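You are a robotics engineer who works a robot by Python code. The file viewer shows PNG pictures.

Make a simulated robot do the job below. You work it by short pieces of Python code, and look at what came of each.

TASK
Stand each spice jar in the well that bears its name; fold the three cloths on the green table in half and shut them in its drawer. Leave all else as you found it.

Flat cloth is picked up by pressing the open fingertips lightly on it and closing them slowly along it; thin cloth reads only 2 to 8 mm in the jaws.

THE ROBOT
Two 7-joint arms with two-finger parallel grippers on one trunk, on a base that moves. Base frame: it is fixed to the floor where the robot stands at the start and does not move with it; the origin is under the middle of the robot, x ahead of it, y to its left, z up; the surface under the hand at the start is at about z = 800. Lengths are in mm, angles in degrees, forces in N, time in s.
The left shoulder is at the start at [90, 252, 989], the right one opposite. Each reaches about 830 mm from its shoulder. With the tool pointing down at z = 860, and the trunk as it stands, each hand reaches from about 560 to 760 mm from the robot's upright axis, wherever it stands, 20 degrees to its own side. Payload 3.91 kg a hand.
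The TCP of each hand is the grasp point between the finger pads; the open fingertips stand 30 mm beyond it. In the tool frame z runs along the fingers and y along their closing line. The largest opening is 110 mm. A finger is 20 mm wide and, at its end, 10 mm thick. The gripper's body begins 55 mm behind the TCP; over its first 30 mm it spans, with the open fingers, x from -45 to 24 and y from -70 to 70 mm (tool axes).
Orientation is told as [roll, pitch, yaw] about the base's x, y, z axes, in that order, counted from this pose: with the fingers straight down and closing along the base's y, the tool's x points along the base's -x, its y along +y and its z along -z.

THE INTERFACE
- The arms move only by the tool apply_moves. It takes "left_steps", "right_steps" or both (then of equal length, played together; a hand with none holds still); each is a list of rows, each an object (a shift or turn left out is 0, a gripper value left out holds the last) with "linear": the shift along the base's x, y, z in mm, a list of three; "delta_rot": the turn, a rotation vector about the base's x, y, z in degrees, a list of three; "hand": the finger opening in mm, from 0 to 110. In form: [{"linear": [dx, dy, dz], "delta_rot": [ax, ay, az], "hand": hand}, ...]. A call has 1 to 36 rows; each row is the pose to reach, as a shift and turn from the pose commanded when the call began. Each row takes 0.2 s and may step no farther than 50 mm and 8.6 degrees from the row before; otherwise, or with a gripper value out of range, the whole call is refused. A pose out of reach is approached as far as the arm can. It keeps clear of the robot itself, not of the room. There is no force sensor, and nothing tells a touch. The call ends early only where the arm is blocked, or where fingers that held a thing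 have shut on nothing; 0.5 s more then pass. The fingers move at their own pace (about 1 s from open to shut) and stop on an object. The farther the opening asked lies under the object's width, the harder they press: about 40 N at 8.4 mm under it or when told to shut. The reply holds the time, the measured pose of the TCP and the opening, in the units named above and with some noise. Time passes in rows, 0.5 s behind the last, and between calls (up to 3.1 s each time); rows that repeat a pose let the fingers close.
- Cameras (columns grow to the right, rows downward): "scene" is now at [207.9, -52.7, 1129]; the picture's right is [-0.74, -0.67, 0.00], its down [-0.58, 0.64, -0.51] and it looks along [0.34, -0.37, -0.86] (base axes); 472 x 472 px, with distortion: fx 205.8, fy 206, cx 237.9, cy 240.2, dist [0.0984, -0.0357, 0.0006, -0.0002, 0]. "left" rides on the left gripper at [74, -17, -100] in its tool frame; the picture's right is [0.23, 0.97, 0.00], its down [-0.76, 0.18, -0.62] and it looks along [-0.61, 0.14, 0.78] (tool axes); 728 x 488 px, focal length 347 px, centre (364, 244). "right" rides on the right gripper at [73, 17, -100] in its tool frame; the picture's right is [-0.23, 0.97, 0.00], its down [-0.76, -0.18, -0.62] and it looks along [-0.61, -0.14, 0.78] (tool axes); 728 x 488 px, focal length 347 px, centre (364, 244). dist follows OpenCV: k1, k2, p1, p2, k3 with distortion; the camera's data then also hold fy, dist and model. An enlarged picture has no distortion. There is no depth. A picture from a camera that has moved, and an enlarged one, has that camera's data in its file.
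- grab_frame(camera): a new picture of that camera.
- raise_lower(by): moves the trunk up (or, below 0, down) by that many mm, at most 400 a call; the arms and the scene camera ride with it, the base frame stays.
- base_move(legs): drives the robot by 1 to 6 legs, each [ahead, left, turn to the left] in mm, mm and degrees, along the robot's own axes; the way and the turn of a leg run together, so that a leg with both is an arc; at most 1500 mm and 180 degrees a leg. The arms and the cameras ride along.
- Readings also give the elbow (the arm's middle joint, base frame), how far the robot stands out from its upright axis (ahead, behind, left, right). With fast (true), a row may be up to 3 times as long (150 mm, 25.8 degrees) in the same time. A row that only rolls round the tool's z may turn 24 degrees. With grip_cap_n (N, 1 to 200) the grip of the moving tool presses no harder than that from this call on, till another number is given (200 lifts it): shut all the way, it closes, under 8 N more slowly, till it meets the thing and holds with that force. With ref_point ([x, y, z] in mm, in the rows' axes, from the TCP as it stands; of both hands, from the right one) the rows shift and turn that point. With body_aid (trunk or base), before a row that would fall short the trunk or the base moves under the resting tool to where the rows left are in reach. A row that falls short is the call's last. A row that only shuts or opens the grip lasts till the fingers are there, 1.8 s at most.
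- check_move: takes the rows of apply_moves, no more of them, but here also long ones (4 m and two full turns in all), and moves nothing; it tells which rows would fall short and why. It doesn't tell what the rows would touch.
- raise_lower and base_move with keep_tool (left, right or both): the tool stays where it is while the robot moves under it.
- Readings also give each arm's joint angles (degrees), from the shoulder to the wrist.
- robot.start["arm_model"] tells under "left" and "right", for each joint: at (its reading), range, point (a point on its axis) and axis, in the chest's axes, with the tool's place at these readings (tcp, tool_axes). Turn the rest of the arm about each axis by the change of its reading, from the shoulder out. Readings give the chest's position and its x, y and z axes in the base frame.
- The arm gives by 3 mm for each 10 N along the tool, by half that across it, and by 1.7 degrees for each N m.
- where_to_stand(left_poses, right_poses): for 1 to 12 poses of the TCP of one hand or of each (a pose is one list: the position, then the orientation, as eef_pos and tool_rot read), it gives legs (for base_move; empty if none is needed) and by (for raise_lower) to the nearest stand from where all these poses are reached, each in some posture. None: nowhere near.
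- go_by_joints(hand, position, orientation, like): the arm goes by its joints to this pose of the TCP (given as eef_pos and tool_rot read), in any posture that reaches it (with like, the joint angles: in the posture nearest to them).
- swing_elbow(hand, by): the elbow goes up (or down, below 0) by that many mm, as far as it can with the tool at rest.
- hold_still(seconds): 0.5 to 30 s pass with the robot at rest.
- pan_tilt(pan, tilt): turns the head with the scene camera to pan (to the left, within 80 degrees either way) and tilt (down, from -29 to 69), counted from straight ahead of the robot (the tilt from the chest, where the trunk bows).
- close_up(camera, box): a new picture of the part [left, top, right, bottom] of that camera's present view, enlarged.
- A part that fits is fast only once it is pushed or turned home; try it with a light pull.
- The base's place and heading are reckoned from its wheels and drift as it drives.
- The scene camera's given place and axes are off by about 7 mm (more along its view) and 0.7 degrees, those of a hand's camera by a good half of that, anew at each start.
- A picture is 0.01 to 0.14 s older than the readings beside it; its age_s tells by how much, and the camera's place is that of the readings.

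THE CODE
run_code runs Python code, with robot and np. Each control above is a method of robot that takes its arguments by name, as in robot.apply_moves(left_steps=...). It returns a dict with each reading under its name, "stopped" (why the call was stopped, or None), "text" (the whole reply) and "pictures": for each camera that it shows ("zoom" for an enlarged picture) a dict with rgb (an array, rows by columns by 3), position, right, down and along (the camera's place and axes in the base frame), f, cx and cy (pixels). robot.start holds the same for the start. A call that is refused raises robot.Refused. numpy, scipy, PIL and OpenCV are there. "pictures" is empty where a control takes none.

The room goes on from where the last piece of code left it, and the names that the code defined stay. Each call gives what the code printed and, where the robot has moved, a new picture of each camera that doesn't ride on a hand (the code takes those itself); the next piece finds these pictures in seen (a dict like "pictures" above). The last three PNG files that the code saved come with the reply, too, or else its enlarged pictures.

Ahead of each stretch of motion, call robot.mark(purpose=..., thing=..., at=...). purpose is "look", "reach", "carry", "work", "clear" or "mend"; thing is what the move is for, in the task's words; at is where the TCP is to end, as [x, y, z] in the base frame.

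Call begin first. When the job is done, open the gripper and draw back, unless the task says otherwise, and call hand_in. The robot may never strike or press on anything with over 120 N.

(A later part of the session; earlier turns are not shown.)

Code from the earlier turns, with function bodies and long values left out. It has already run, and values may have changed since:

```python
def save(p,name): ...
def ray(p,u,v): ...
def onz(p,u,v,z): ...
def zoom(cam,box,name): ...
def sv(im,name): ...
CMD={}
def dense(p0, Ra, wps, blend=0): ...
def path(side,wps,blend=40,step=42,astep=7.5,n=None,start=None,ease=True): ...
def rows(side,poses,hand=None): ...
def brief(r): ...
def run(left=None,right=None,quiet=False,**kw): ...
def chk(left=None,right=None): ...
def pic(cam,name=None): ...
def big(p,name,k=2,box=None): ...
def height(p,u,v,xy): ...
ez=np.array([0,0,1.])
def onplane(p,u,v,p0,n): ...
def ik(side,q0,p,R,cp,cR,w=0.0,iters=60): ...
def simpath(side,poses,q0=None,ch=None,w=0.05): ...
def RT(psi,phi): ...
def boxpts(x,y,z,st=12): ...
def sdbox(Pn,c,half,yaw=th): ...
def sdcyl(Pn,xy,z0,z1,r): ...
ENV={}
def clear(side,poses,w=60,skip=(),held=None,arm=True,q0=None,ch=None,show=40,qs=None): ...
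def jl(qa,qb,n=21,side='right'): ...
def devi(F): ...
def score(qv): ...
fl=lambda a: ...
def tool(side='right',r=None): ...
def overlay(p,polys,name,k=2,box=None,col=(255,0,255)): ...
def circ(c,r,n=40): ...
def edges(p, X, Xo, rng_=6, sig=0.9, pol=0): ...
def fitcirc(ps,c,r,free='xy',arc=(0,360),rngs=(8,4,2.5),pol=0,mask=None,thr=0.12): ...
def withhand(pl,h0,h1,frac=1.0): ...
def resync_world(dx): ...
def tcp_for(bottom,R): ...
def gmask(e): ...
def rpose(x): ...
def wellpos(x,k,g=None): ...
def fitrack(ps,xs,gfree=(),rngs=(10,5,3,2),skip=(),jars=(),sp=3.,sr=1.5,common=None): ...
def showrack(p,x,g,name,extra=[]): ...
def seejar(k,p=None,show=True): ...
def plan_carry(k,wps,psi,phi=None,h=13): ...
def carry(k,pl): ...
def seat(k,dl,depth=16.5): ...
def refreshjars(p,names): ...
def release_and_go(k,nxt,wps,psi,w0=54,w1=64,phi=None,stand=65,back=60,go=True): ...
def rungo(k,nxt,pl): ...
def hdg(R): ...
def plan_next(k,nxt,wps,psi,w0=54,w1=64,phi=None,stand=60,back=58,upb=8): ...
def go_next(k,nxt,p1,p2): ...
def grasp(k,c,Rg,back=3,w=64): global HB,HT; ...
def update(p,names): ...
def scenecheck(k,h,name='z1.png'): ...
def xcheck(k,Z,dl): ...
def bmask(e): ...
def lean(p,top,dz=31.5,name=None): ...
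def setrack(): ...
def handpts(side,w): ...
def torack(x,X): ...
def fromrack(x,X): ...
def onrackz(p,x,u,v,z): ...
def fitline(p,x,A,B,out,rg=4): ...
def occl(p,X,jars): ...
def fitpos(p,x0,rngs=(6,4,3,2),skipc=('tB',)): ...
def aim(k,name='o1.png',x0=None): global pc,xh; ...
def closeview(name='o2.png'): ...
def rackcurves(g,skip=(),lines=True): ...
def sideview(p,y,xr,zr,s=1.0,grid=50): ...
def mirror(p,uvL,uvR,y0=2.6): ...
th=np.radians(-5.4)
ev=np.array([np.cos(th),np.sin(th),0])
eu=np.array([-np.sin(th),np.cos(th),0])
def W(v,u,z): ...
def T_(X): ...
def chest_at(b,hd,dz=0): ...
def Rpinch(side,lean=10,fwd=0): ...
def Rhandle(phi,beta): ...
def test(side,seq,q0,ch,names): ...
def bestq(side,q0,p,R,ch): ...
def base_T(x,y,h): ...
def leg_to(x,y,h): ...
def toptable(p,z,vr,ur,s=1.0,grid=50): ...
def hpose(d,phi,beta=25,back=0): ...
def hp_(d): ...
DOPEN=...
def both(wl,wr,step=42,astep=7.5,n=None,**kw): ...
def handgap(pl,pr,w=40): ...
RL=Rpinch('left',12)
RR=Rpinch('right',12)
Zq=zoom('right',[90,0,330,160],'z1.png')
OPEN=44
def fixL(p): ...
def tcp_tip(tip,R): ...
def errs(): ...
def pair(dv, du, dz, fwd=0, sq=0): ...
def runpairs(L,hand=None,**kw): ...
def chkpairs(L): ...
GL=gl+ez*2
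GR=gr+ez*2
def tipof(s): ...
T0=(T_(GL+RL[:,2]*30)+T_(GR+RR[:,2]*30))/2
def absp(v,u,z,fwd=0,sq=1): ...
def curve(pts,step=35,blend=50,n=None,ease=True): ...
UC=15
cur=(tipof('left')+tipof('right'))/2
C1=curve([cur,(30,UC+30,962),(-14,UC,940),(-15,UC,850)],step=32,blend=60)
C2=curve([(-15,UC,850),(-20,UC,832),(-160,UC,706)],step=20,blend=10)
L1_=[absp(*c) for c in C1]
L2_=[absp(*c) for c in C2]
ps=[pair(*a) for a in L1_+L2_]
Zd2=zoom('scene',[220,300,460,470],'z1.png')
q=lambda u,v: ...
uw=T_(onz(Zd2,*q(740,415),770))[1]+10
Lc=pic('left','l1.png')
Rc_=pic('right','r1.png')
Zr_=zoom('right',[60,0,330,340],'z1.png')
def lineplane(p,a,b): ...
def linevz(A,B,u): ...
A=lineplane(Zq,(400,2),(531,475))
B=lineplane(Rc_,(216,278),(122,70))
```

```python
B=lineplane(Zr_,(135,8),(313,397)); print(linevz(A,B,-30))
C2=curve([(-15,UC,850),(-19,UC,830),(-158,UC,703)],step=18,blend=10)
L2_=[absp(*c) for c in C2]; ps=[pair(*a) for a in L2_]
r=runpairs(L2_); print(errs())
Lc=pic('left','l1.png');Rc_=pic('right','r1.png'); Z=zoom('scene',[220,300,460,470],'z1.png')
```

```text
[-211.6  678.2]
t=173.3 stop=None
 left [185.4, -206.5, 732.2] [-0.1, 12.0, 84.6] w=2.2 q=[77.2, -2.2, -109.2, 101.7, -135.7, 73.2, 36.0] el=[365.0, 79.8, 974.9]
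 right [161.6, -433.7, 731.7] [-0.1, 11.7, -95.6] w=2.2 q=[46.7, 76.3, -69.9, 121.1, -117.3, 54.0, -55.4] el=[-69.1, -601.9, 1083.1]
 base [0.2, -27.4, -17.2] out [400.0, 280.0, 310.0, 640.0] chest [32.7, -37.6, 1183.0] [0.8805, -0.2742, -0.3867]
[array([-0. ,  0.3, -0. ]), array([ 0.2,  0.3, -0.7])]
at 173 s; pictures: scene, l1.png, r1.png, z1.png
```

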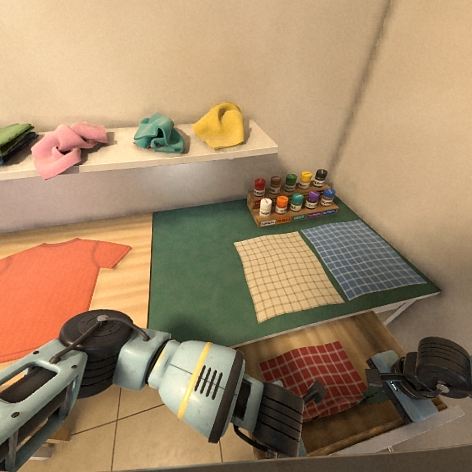

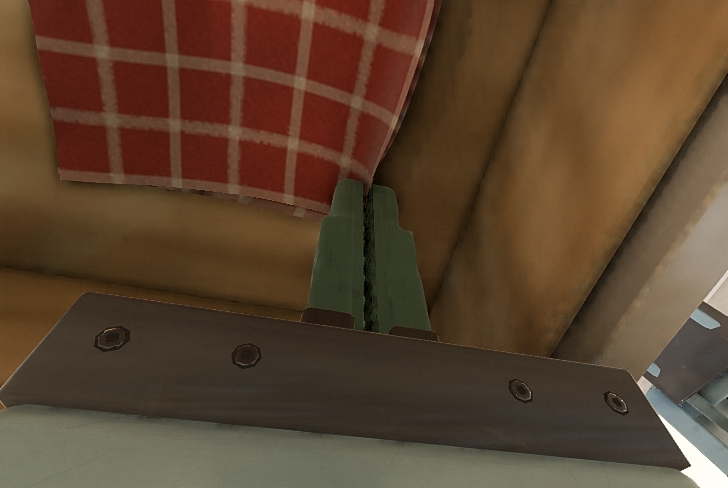

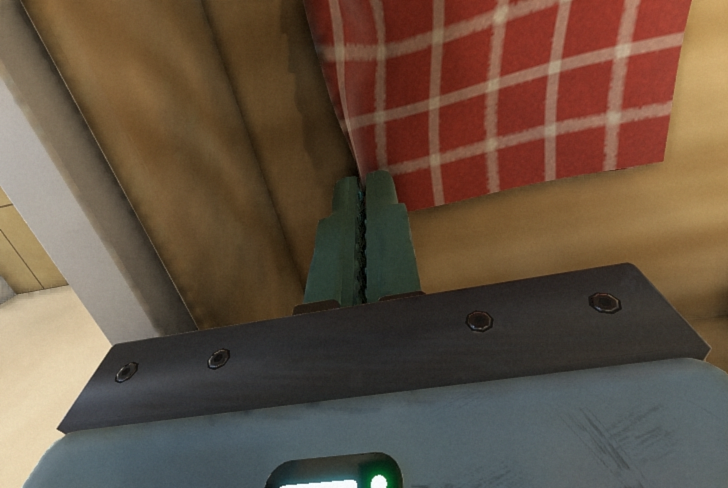

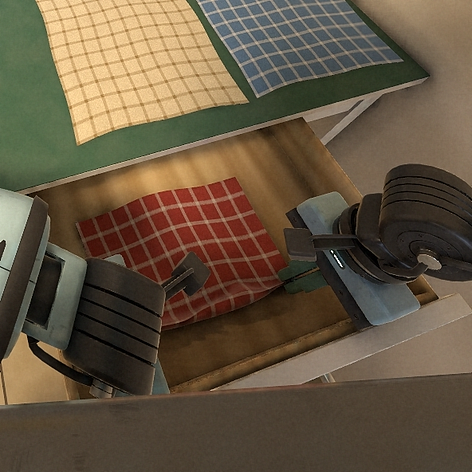

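```python
for z in (684,690): print(z,np.diff([T_(onz(Rc_,*uv,z))[0] for uv in [(491,142),(552,130),(612,116)]]),T_(onz(Rc_,663,160,z)))
robot.mark(purpose="clear",thing="red cloth",at=fl(pair(*absp(-160,UC,800))[1][0]))
r=runpairs([absp(-160,UC,699)]*4,hand=[0,12,26,42],quiet=True); print(errs())
Lc=pic('left','l1.png');Rc_=pic('right','r1.png'); Z=zoom('scene',[220,300,460,470],'z1.png')
```

```text
684 [26.1 24.4] [ -27.  -111.8  684. ]
690 [25.1 23.5] [ -31.3 -109.4  690. ]
[array([-0.3,  0.6, -0. ]), array([ 0.2,  0. , -0. ])]
at 175 s; pictures: scene, l1.png, r1.png, z1.png
```

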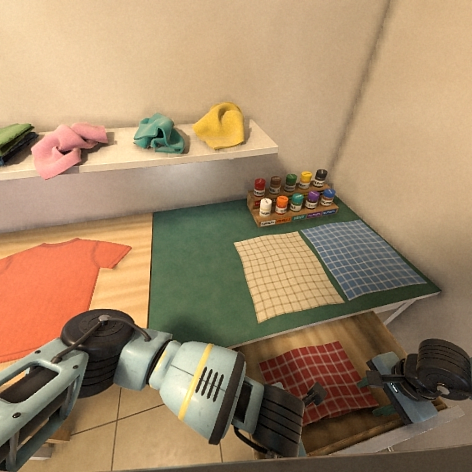

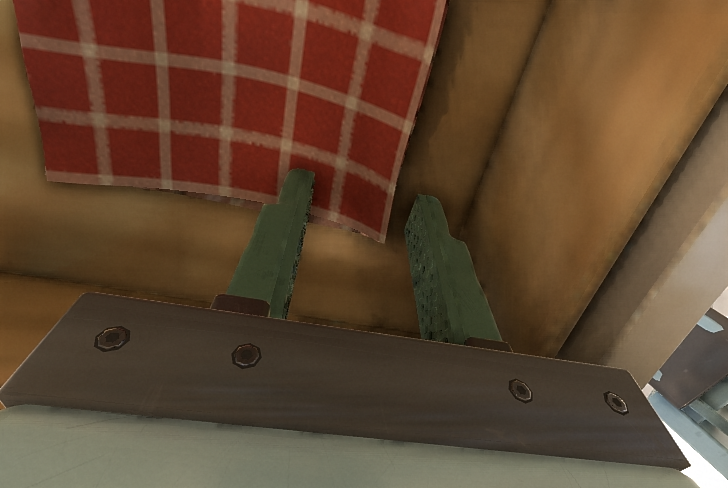

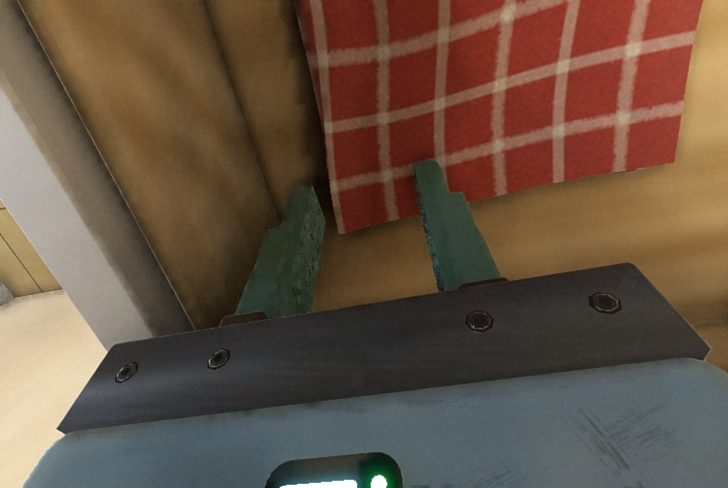

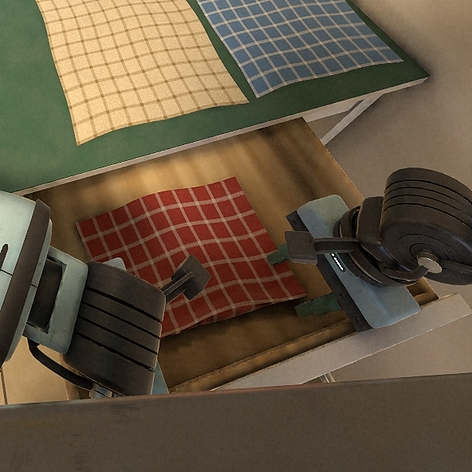

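```python
C=curve([(-160,UC,699),(-140,UC,835),(60,0,865),(181,-8,858)],step=42,blend=70)
L=[absp(*c) for c in C]; chkpairs(L); ps=[pair(*a) for a in L]
o1=clear('left',[p[0] for p in ps],w=44,show=30);o2=clear('right',[p[1] for p in ps],w=44,show=30)
```

```text
every row is in reach
  ik err 0.0 q end [101.1  -0.7 -89.6  58.3 -96.3  73.  -19.4]
  clear [(20.8, 'finger', 'dfront', 0), (23.3, 'finger', 'dfloor', 0), (27.3, 'body', 'dfront', 0)]
  ik err 0.0 q end [ 91.1  35.2 -66.4  61.1 -98.7  88.5 -79.8]
  clear [(18.3, 'finger', 'dfront', 0), (23.5, 'finger', 'dfloor', 0), (27.5, 'body', 'dfront', 0)]
at 175 s; pictures: scene
```

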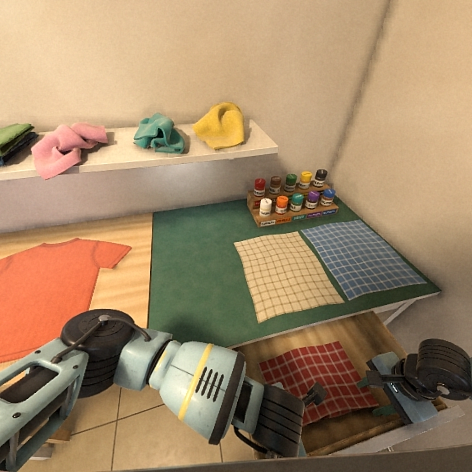

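```python
ENV['dfloor']=lambda Pn: sdbox(Pn,W(-DOPEN/2,-4,676),[DOPEN/2,220,6],th)
robot.mark(purpose="reach",thing="beige cloth",at=fl(W(179,-123,836)))
r=runpairs(L,hand=OPEN)
La=fixL(pic('left','l1.png'));Ra_=pic('right','r1.png')
a=toptable(La,804,(0,380),(-20,170),2.2,grid=25); b=toptable(Ra_,804,(0,380),(-190,0),2.2,grid=25)
sv(np.concatenate([a,b],1),'t1.png')
```

```text
t=177.8 stop=None
 left [521.0, -261.5, 887.0] [0.1, 11.9, 84.4] w=42.2 q=[98.1, -1.0, -84.2, 57.8, -101.3, 76.2, -20.4] el=[422.1, 67.0, 1095.2]
 right [496.3, -489.0, 887.7] [0.1, 12.1, -95.3] w=42.2 q=[88.2, 34.2, -60.3, 61.2, -102.9, 91.0, -80.5] el=[184.1, -522.0, 1070.1]
 base [0.2, -27.4, -17.2] out [670.0, 280.0, 310.0, 490.0] chest [32.4, -37.5, 1183.6] [0.881, -0.2744, -0.3854]
at 178 s; pictures: scene, l1.png, r1.png, t1.png
```

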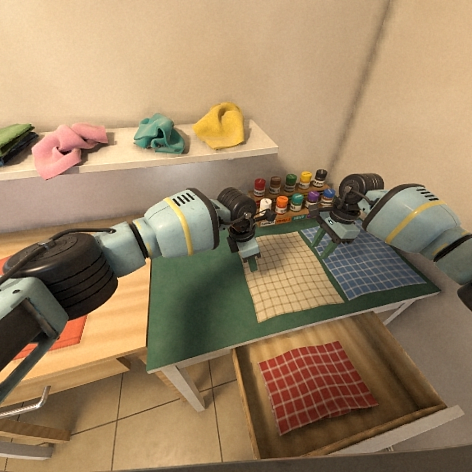

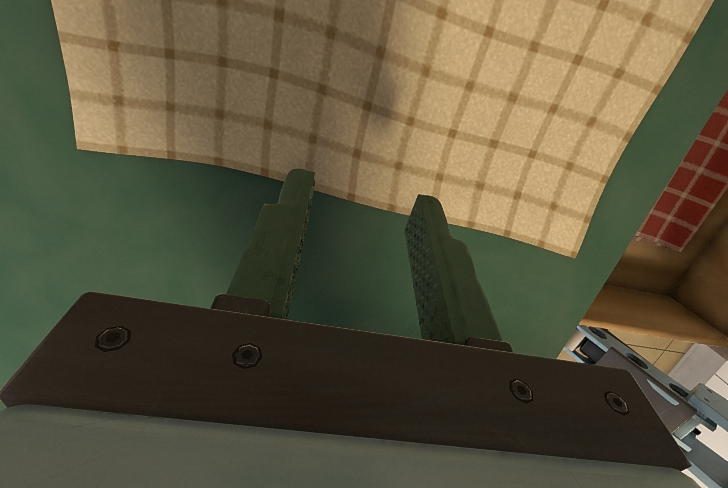

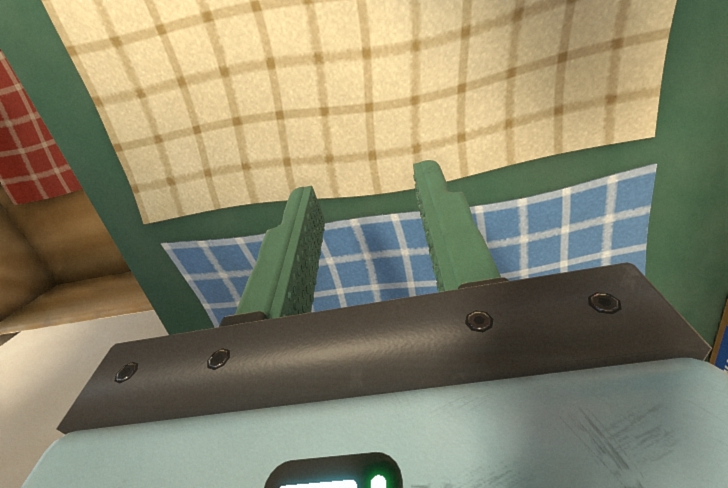

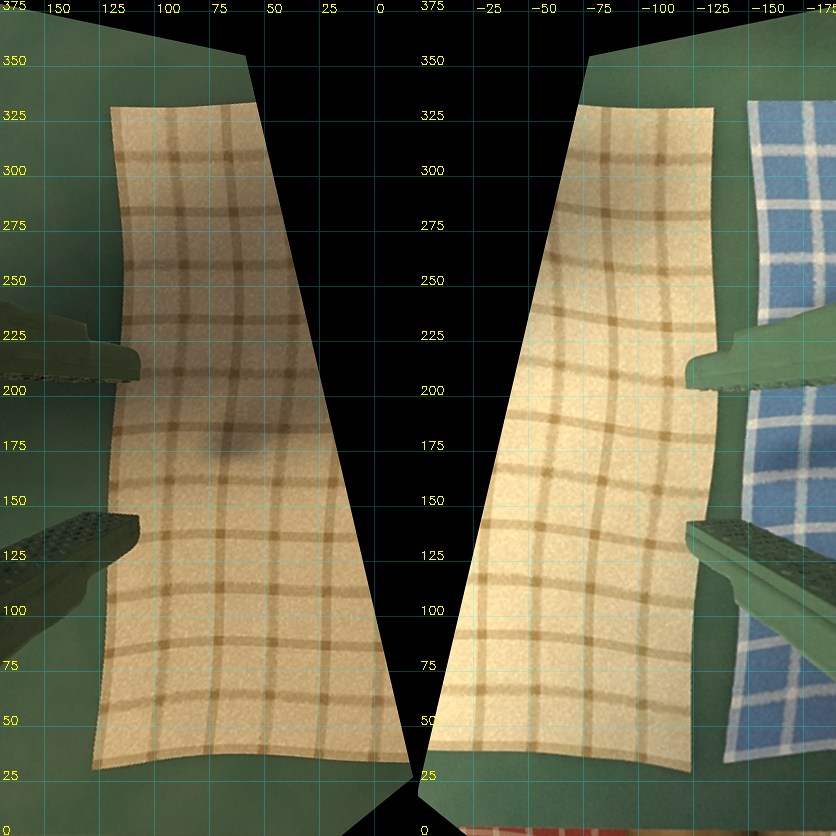

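```python
def pinch(name,tl,tr,z0=804.8):
    global GL,GR,T0
    gl=tcp_tip(W(*tl,z0),RL); gr=tcp_tip(W(*tr,z0),RR)
    pl,pr=both([(gl+ez*12,RL),(gl,RL)],[(gr+ez*12,RR),(gr,RR)],step=17,blend=0)
    robot.mark(purpose="reach",thing=name+" cloth",at=fl(gr))
    r=run(left=[p+(OPEN,) for p in pl],right=[p+(OPEN,) for p in pr],quiet=True)
    e=errs(); print('touch',e,r['left_width'],r['right_width'])
    if min(e[0][2],e[1][2])<0.8: return False
    gl=gl+ez*(e[0][2]-2.0); gr=gr+ez*(e[1][2]-2.0)
    robot.mark(purpose="work",thing=name+" cloth, pinching its midline",at=fl(gr))
    hs=[39,34,29,24,19,14,9,0,0]
    r=run(left=[(gl,RL,h) for h in hs],right=[(gr,RR,h) for h in hs],quiet=True)
    print('pinched',errs(),r['left_width'],r['right_width'])
    GL=gl+ez*2;GR=gr+ez*2; T0=(T_(GL+RL[:,2]*30)+T_(GR+RR[:,2]*30))/2
    return True
OPEN=46
ok=pinch('beige',(183,100),(180.5,-116))
Lb=fixL(pic('left','l1.png'));Rb_=pic('right','r1.png')
```

```text
touch [array([-0.5, -0.7,  2.6]), array([0.1, 0.2, 3.8])] 46.2 46.2
pinched [array([-0.5, -0.6,  2.1]), array([0.4, 0.6, 2.2])] 2.6 2.2
at 187 s; pictures: scene, l1.png, r1.png
```

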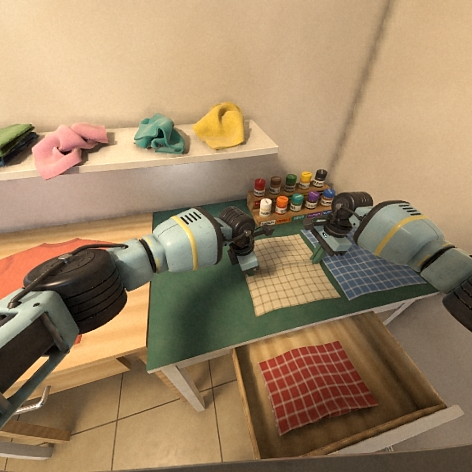

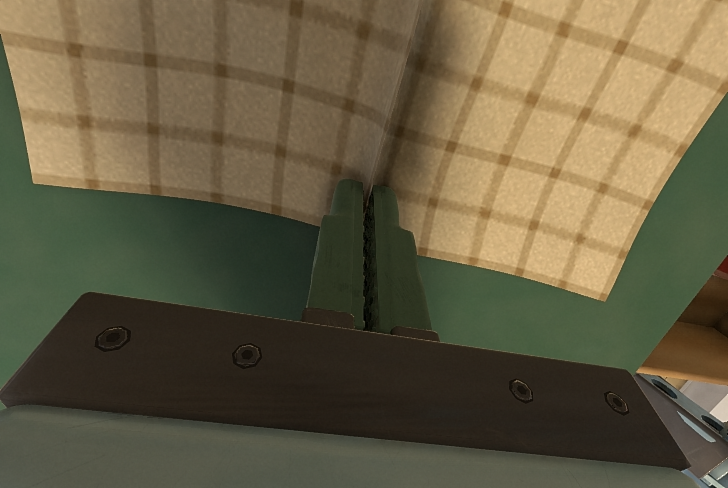

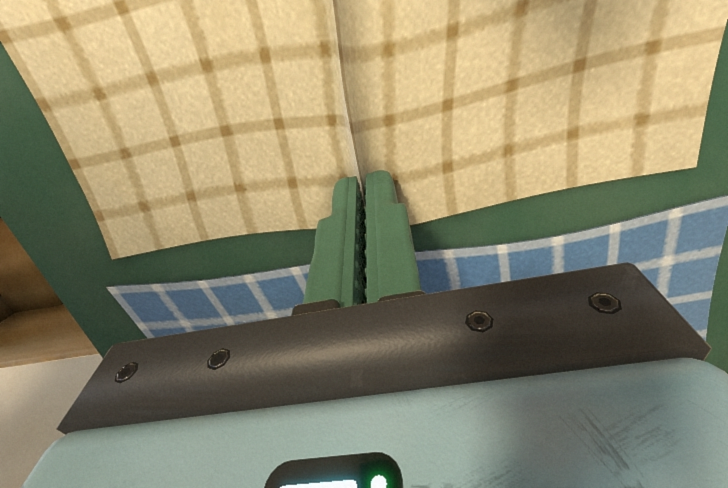

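```python
print('L',T_(onz(Lb,32,183,804))[0]-T0[0],T_(onz(Lb,605,300,804))[0]-T0[0],'R',T_(onz(Rb_,113,259,804))[0]-T0[0],T_(onz(Rb_,697,167,804))[0]-T0[0])
L=[(0,0,z,0,1) for z in (8,25,50,75,100,122,140,152,158)]
C1=curve([T0+[0,0,158],(20,UC,962),(-27,UC,935),(-28,UC,850)],step=32,blend=60)
L1_=[absp(*c) for c in C1]
chkpairs(L+L1_); ps=[pair(*a) for a in L+L1_]; o1=clear('left',[p[0] for p in ps],w=2,show=60);o2=clear('right',[p[1] for p in ps],w=2,show=60)
robot.mark(purpose="work",thing="beige cloth, folding it in half",at=fl(pair(*L[-1])[1][0]))
r=runpairs(L,quiet=True); print(r['left_width'],r['right_width'])
Z=zoom('scene',[200,170,400,350],'z1.png')
assert r['stopped'] is None and min(r['left_width'],r['right_width'])>1.5
robot.mark(purpose="carry",thing="beige cloth, folded, into the drawer",at=fl(pair(*absp(-162,UC,704))[1][0]))
r=runpairs(L1_)
Lc=pic('left','l1.png');Rc_=pic('right','r1.png')
```

```text
L 135.70827114228757 -134.81029856668255 R -134.55614652598715 135.67484427504814
every row is in reach
  ik err 0.0 q end [ 102.9    5.  -100.2  104.5 -107.3   70.9   24.4]
  clear [(13.8, 'finger', 'table', 0)]
  ik err 0.0 q end [ 90.7  69.8 -84.4 116.6 -93.4  73.2 -56.6]
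  clear [(15.0, 'finger', 'table', 0), (41.3, 'arm', 'rwall', 16)]
2.6 2.2
t=192.7 stop=None
 left [314.8, -220.6, 878.1] [-0.2, 12.0, 84.4] w=2.6 q=[94.5, 5.8, -92.3, 104.5, -113.0, 79.5, 21.2] el=[429.1, 106.9, 1071.1]
 right [291.0, -445.5, 879.3] [-0.1, 11.8, -95.4] w=2.2 q=[67.9, 66.7, -56.8, 116.7, -98.5, 82.9, -57.5] el=[3.0, -602.0, 1078.9]
 base [0.2, -27.4, -17.2] out [470.0, 280.0, 320.0, 620.0] chest [32.4, -37.6, 1183.6] [0.881, -0.2744, -0.3855]
at 194 s; pictures: scene, z1.png, l1.png, r1.png
```

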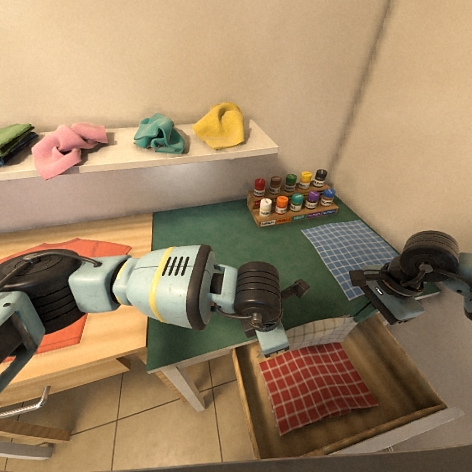

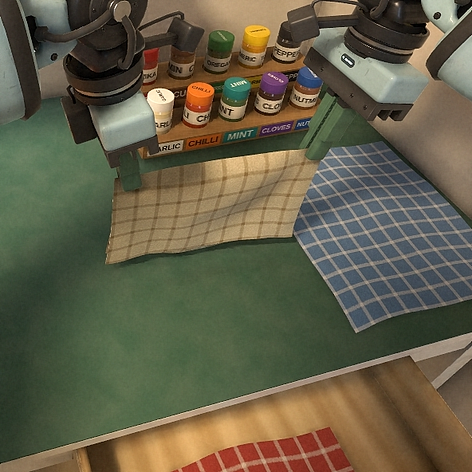

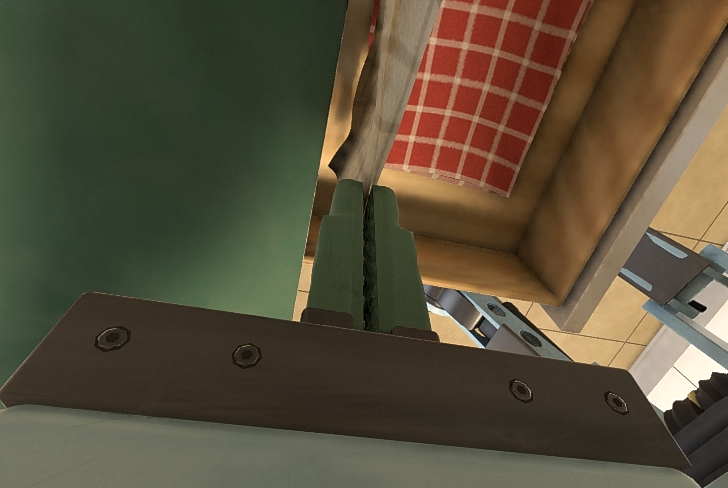

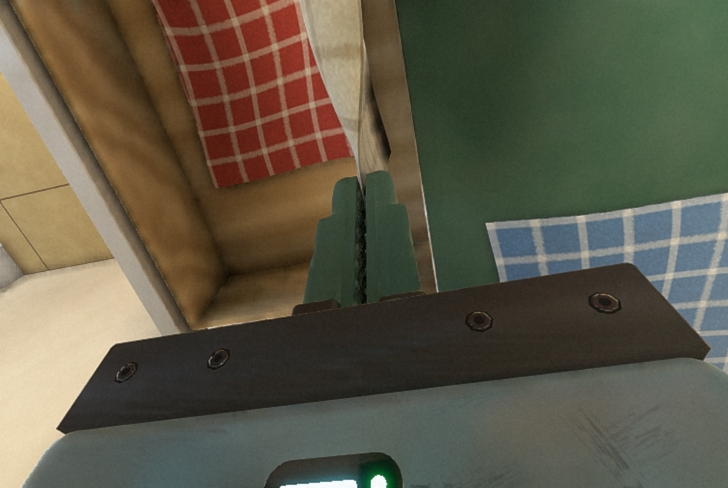

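```python
C2=curve([(-28,UC,850),(-30,UC,832),(-161,UC,706)],step=18,blend=10)
r=runpairs([absp(*c) for c in C2],quiet=True); print(errs(),r['left_width'],r['right_width'])
Lc=pic('left','l1.png');Rc_=pic('right','r1.png'); Z=zoom('scene',[220,300,460,470],'z1.png')
```

```text
[array([-0.1,  0.3, -0.3]), array([-0.2,  0.5, -0.1])] 2.6 2.2
at 197 s; pictures: scene, l1.png, r1.png, z1.png
```

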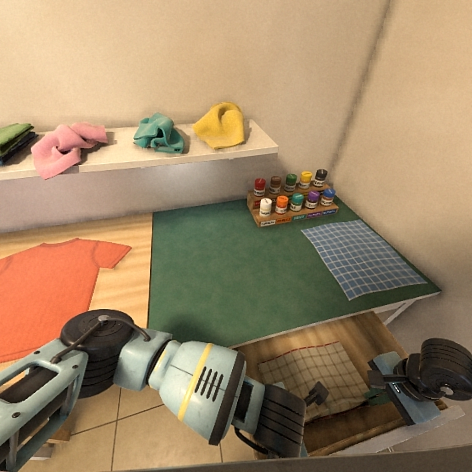

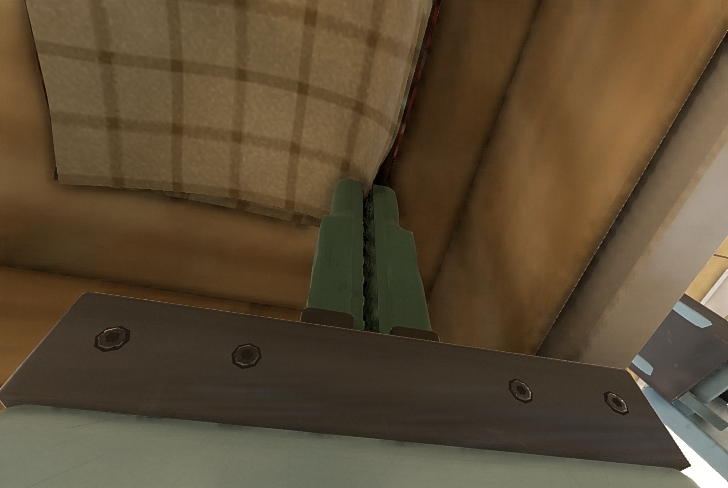

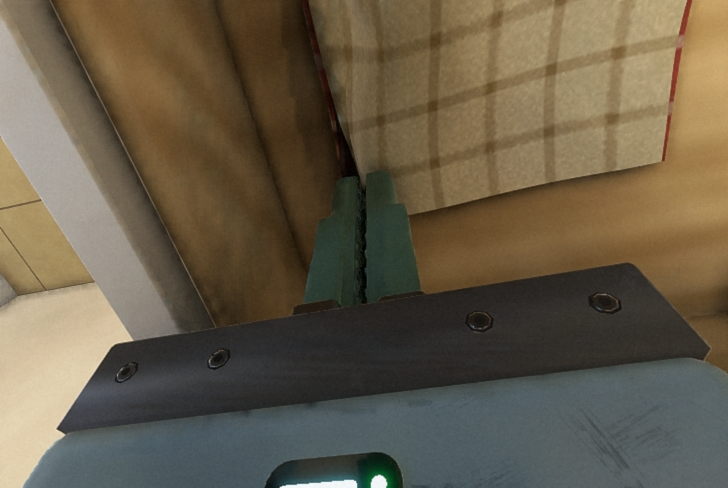

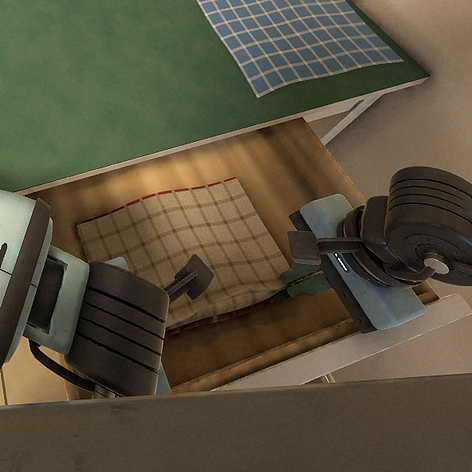

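```python
robot.mark(purpose="clear",thing="beige cloth",at=fl(pair(*absp(-140,UC,835))[1][0]))
r=runpairs([absp(-162,UC,703)]*4,hand=[0,12,26,42],quiet=True); print(errs())
Lc=pic('left','l1.png');Rc_=pic('right','r1.png')
cl,cr=CMD['left'][0],CMD['right'][0]
hl=tcp_tip(W(184,315,860),RL); hr=tcp_tip(W(184,-166,857),RR)
pl,pr=both([(cl+ez*135+ev*20,RL,70),(hl,RL)],[(cr+ez*135+ev*20,RR,70),(hr,RR)])
print(len(pl),handgap(pl,pr)); chk(left=pl,right=pr); o=clear('left',pl,w=46,show=30);o=clear('right',pr,w=100,show=30)
```

```text
[array([ 0.3,  0.4, -0.5]), array([ 0.3, -0.4, -0.1])]
13 55.180441304160574
every row is in reach
  ik err 0.0 q end [101.7  36.4 -91.6  94.4 -95.4  71.3 -20.3]
  clear [(17.9, 'finger', 'dfront', 0)]
  ik err 0.0 q end [ 92.3  34.6 -64.5  50.7 -99.4  89.4 -89.5]
  clear [(-10.1, 'finger', 'dfront', 0)]
at 198 s; pictures: scene, l1.png, r1.png
```

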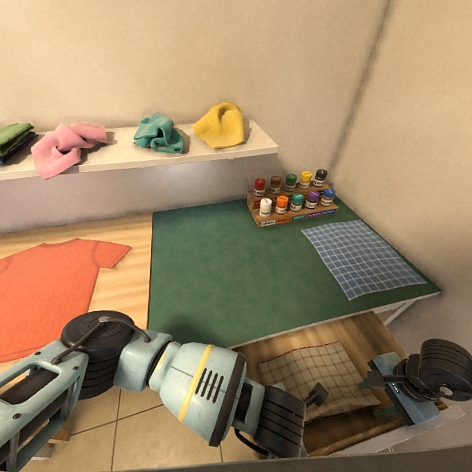

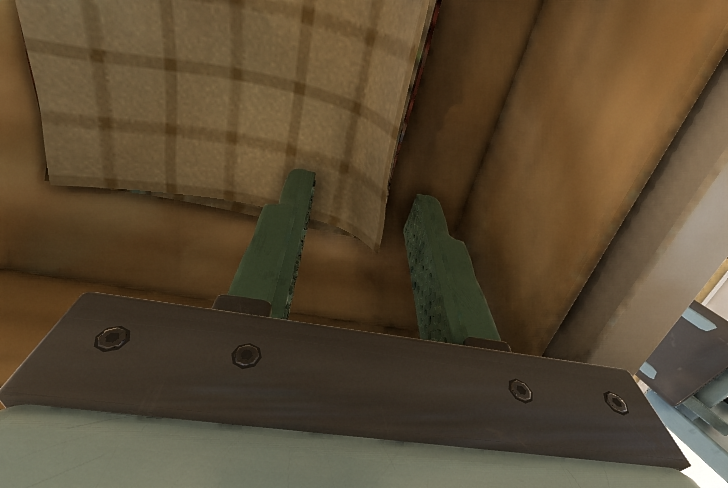

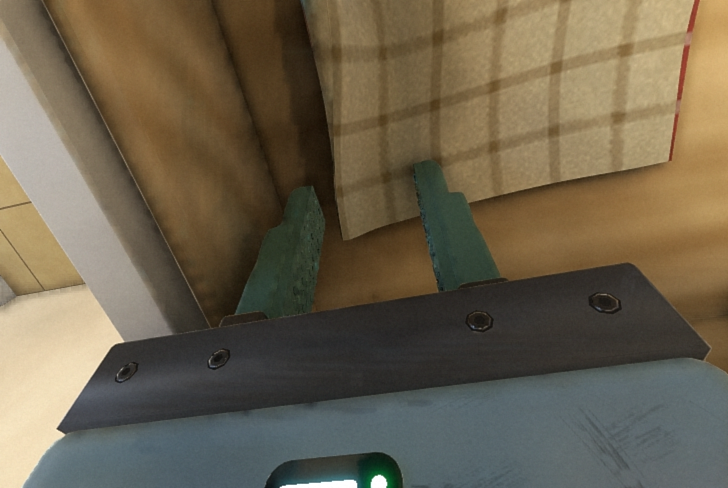

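```python
n=len(pr); hr_=[42]*5+list(np.linspace(42,108,n-5+1)[1:])
pr=[p+(h,) for p,h in zip(pr,hr_)]; pl=[p+(42 if i<5 else OPEN,) for i,p in enumerate(pl)]
o=clear('right',pr,show=30)
robot.mark(purpose="reach",thing="blue cloth",at=fl(tcp_tip(W(184,-166,806),RR)))
r=run(left=pl,right=pr)
Ra_=pic('right','r1.png'); sv(toptable(Ra_,804,(0,380),(-260,-60),2.2,grid=25),'t1.png')
Z=zoom('scene',[220,300,460,470],'z1.png')
```

```text
ik err 0.0 q end [ 92.3  34.6 -64.5  50.7 -99.4  89.4 -89.5]
  clear [(17.1, 'finger', 'dfront', 0)]
t=201.4 stop=None
 left [542.9, -47.4, 888.8] [0.2, 12.0, 84.5] w=45.6 q=[97.4, 36.2, -85.8, 94.0, -98.1, 74.9, -21.2] el=[440.2, 280.1, 1102.8]
 right [496.1, -538.7, 886.5] [0.1, 12.1, -95.6] w=107.8 q=[89.9, 33.7, -58.8, 50.9, -103.6, 91.3, -89.7] el=[189.1, -521.0, 1078.1]
 base [0.2, -27.4, -17.2] out [700.0, 280.0, 500.0, 490.0] chest [32.6, -37.5, 1183.8] [0.8808, -0.2744, -0.3858]
at 201 s; pictures: scene, r1.png, t1.png, z1.png
```

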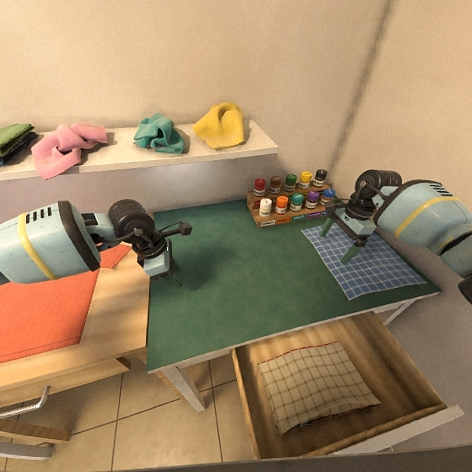

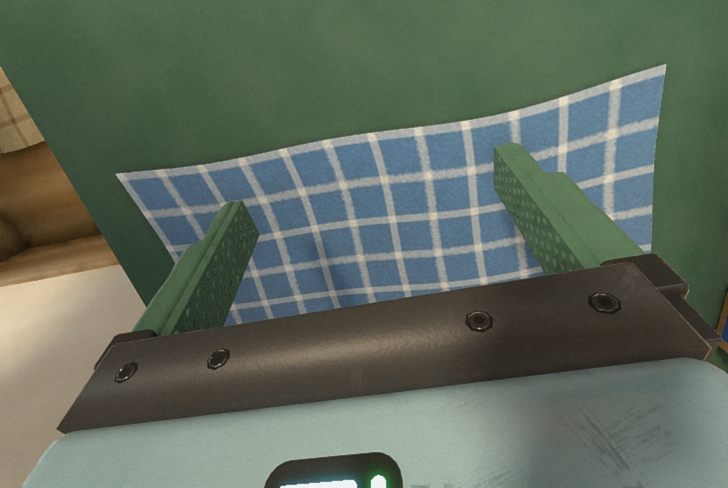

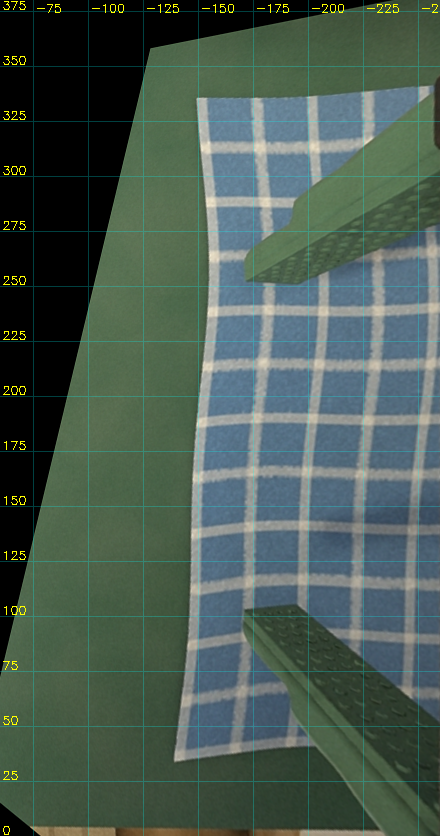

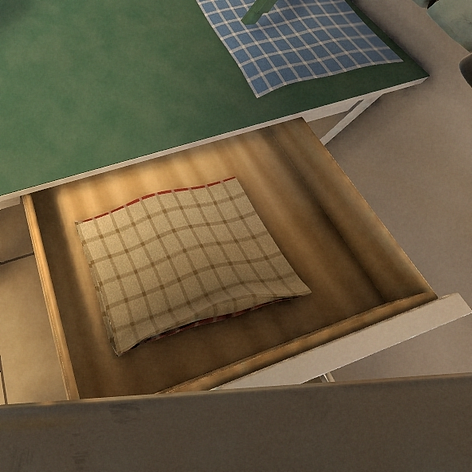

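```python
import inspect
print(CMD)
errs()
pr=pic('right','r0.png'); ps=pic('scene','s0.png')
```

```text
{'left': [array([542.7, -47.7, 889.3]), array([[-0.1, -1. , -0. ],
       [-1. ,  0.1, -0.2],
       [ 0.2,  0. , -1. ]])], 'right': [array([ 496.3, -539. ,  886.3]), array([[ 0.1,  1. ,  0. ],
       [ 1. , -0.1,  0.2],
       [ 0.2,  0. , -1. ]])]}
at 201 s; pictures: r0.png, s0.png
```

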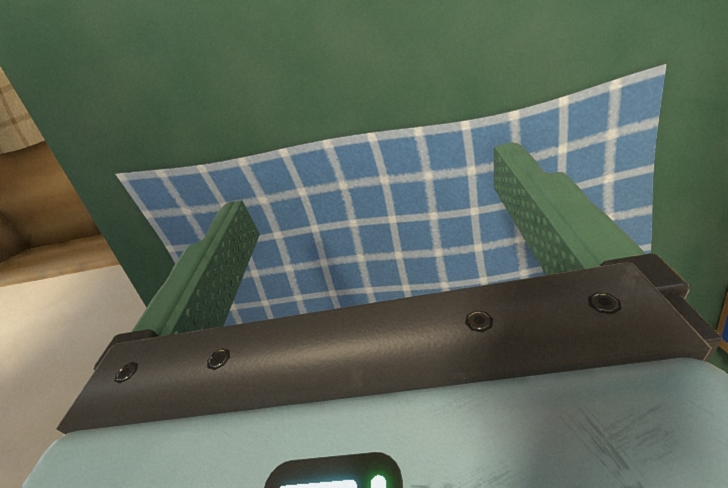

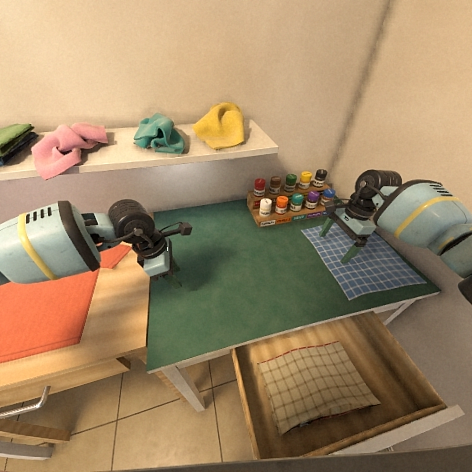

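```python
tip0=T_(CMD['right'][0]+RR[:,2]*30); print(tip0, errs())
g=tcp_tip(W(184,-166,805.3),RR)
pl=path('right',[(g+ez*12,RR),(g,RR)],step=17,blend=0)
robot.mark(purpose="reach",thing="blue cloth",at=fl(g))
r=run(right=[p+(108,) for p in pl],quiet=True)
print(errs(), r['right_width'])
p=pic('right','r0.png')
```

```text
[ 184. -166.  857.] [array([ 0.2,  0.3, -0.5]), array([-0.2,  0.3,  0.2])]
[array([-0.5,  0.5, -0.4]), array([ 0.3, -0.4,  3.6])] 107.6
at 203 s; pictures: scene, r0.png
```

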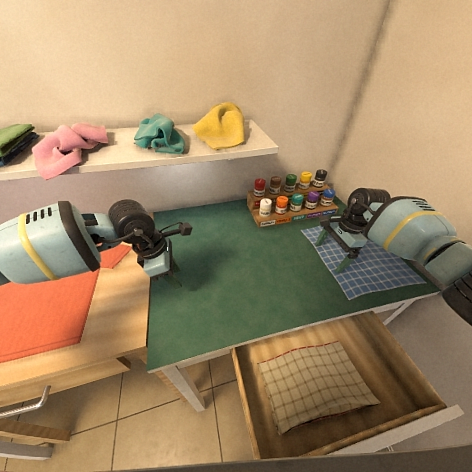

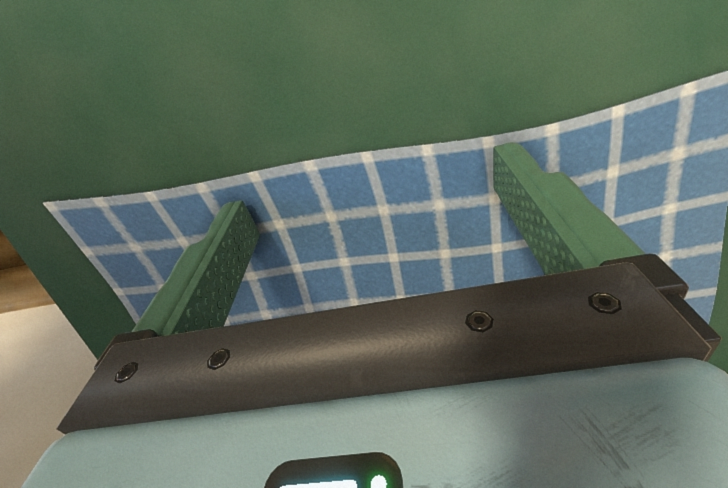

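```python
g1=tcp_tip(W(184,82,804.2),RR)
pl=path('right',[(g1,RR)],step=26,blend=0); print(len(pl))
print(handgap([CMD['left']]*len(pl),pl,w=108))
robot.mark(purpose="work",thing="blue cloth, sliding it behind the drawer",at=fl(g1))
r=run(right=[p+(108,) for p in pl],quiet=True)
print(errs(), r['right_width'])
p=pic('right','r0.png'); pL=pic('left','l0.png')
```

```text
11
84.29934125632879
[array([-0.3, -0. , -0.2]), array([ 0.8, -3.1,  3. ])] 107.8
at 205 s; pictures: scene, r0.png, l0.png
```

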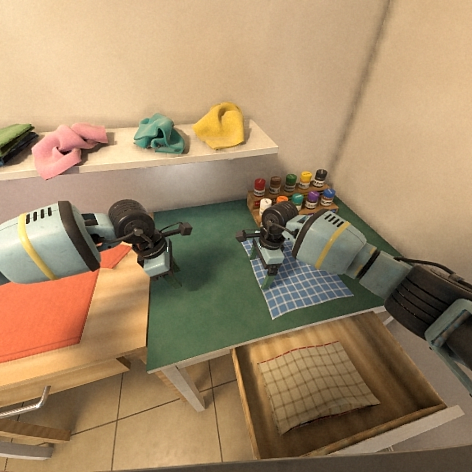

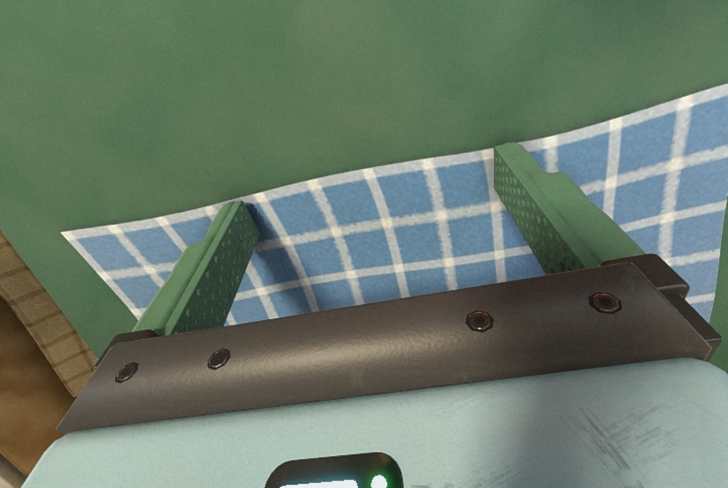

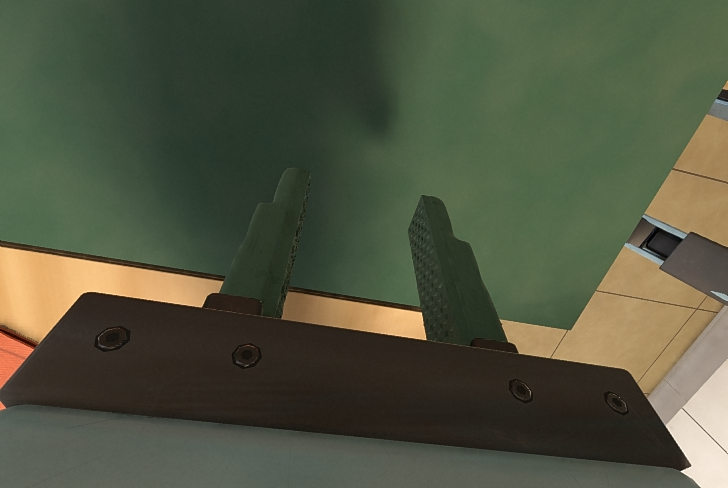

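```python
hl=tcp_tip(W(184,72,858),RL); hr=tcp_tip(W(184,-144,858),RR)
c0=CMD['right'][0]
pl,pr=both([(CMD['left'][0]+ez*5-eu*5,RL),(hl,RL)],[(c0+ez*45,RR),(hr,RR)],step=36,blend=30)
print(len(pl),handgap(pl,pr,w=108))
print([round(float(T_(a[0])[1]-T_(b[0])[1])) for a,b in zip(pl,pr)])
print([T_(b[0]+RR[:,2]*30).round() for b in pr])
chk(left=pl,right=pr)
```

```text
9 46.0020569641332
[229, 215, 216, 219, 221, 223, 226, 227, 228]
[array([184.,  82., 822.]), array([184.,  66., 848.]), array([184.,  33., 851.]), array([184.,   1., 852.]), array([184., -32., 854.]), array([184., -65., 855.]), array([184., -98., 856.]), array([ 184., -129.,  857.]), array([ 184., -144.,  858.])]
every row is in reach
at 205 s; pictures: scene
```

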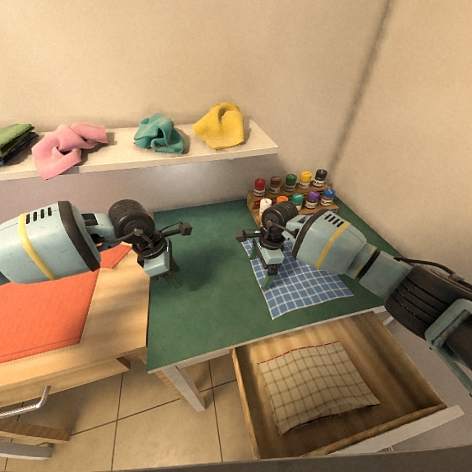

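```python
hs=[108,108,96,84,72,60,50,46,46]
robot.mark(purpose="reach",thing="blue cloth",at=fl(hr))
r=run(left=[p+(46,) for p in pl],right=[p+(h,) for p,h in zip(pr,hs)],quiet=True)
print(errs(),r['left_width'],r['right_width'])
pL=fixL(pic('left')); pR=pic('right')
a=toptable(pL,804,(0,380),(-230,150),1.6,50); b=toptable(pR,804,(0,380),(-230,150),1.6,50)
sv(np.concatenate([a,b],1),'t0.png'); save(pL,'l0.png'); save(pR,'r0.png')
```

```text
[array([-0.5,  0.2,  0.2]), array([-0.2, -0. , -0.1])] 45.6 46.4
at 208 s; pictures: scene, t0.png, l0.png, r0.png
```

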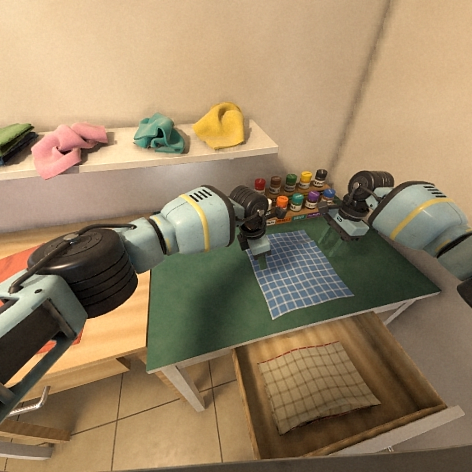

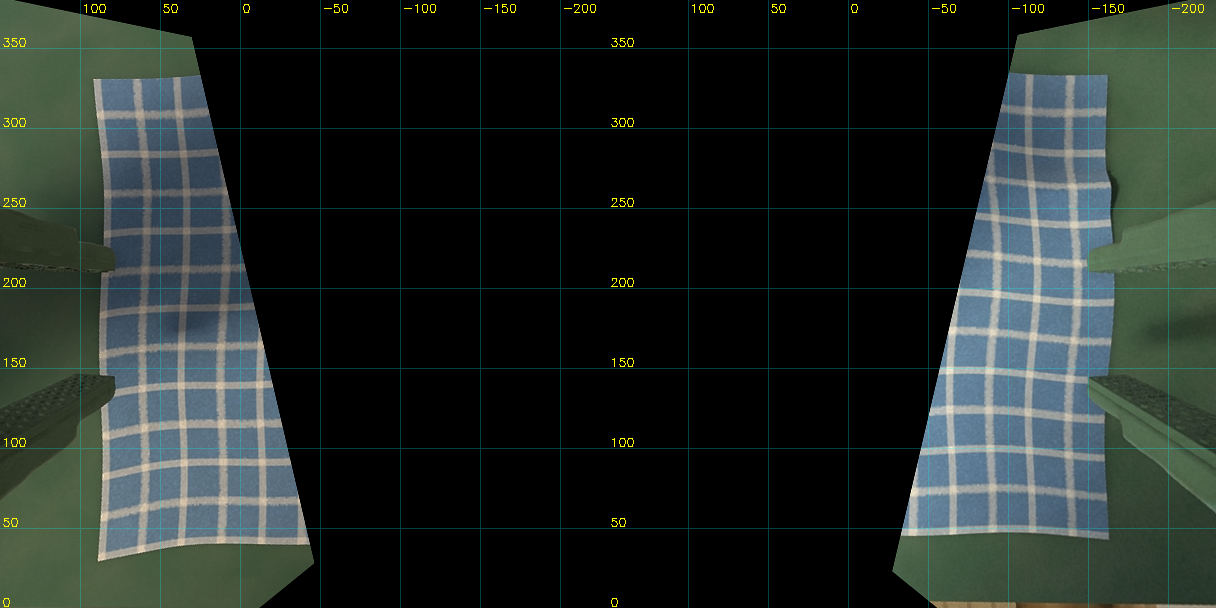

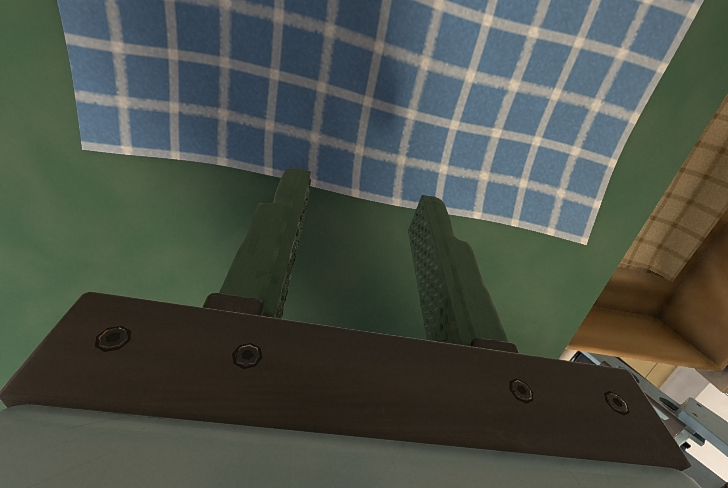

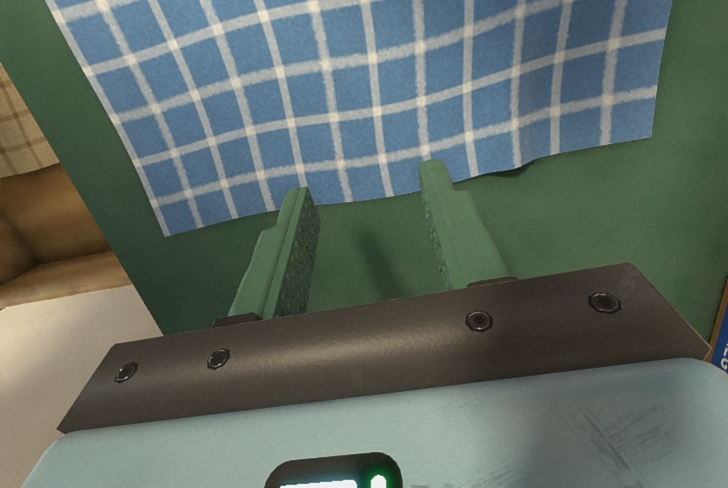

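```python
ok=pinch('blue',(184,69),(190,-147)); print(ok,T0)
pL=pic('left','l0.png'); pR=pic('right','r0.png')
```

```text
touch [array([-0. , -0.2,  2.9]), array([0.3, 0.4, 4. ])] 45.6 46.4
pinched [array([-1. , -0.7,  1.9]), array([0.2, 0.2, 2.1])] 2.2 2.2
True [187.  -39.  808.2]
at 212 s; pictures: scene, l0.png, r0.png
```

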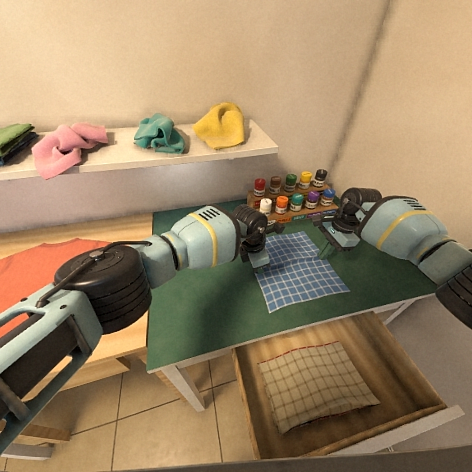

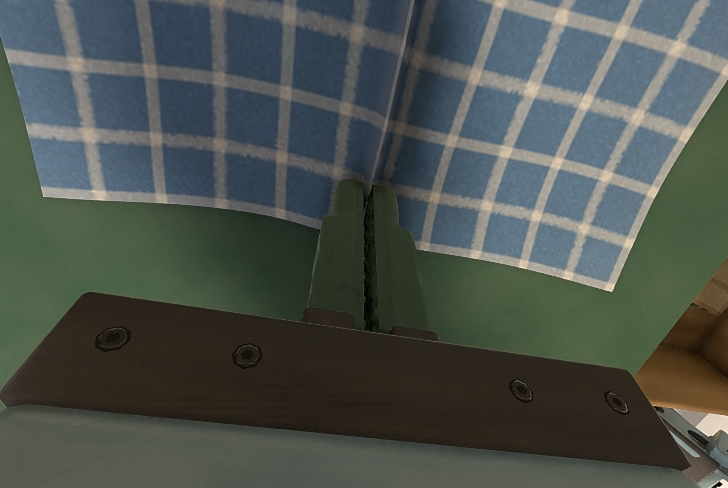

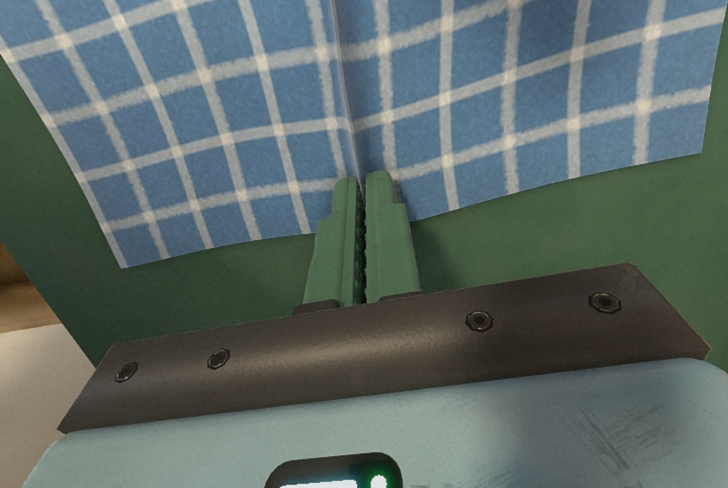

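```python
L=[(0,0,z,0,1) for z in (8,25,50,75,100,122,140,152,158)]
robot.mark(purpose="work",thing="blue cloth, lifting it by its midline to fold it",at=fl(pair(*L[-1])[1][0]))
r=runpairs(L,quiet=True); print(errs(),r['left_width'],r['right_width'])
pL=pic('left','l0.png'); pR=pic('right','r0.png'); z=zoom('scene',[190,170,400,360],'z1.png')
```

```text
[array([-0.2, -0. , -0.7]), array([-0.6,  0.2, -0.3])] 2.2 2.2
at 216 s; pictures: scene, l0.png, r0.png, z1.png
```

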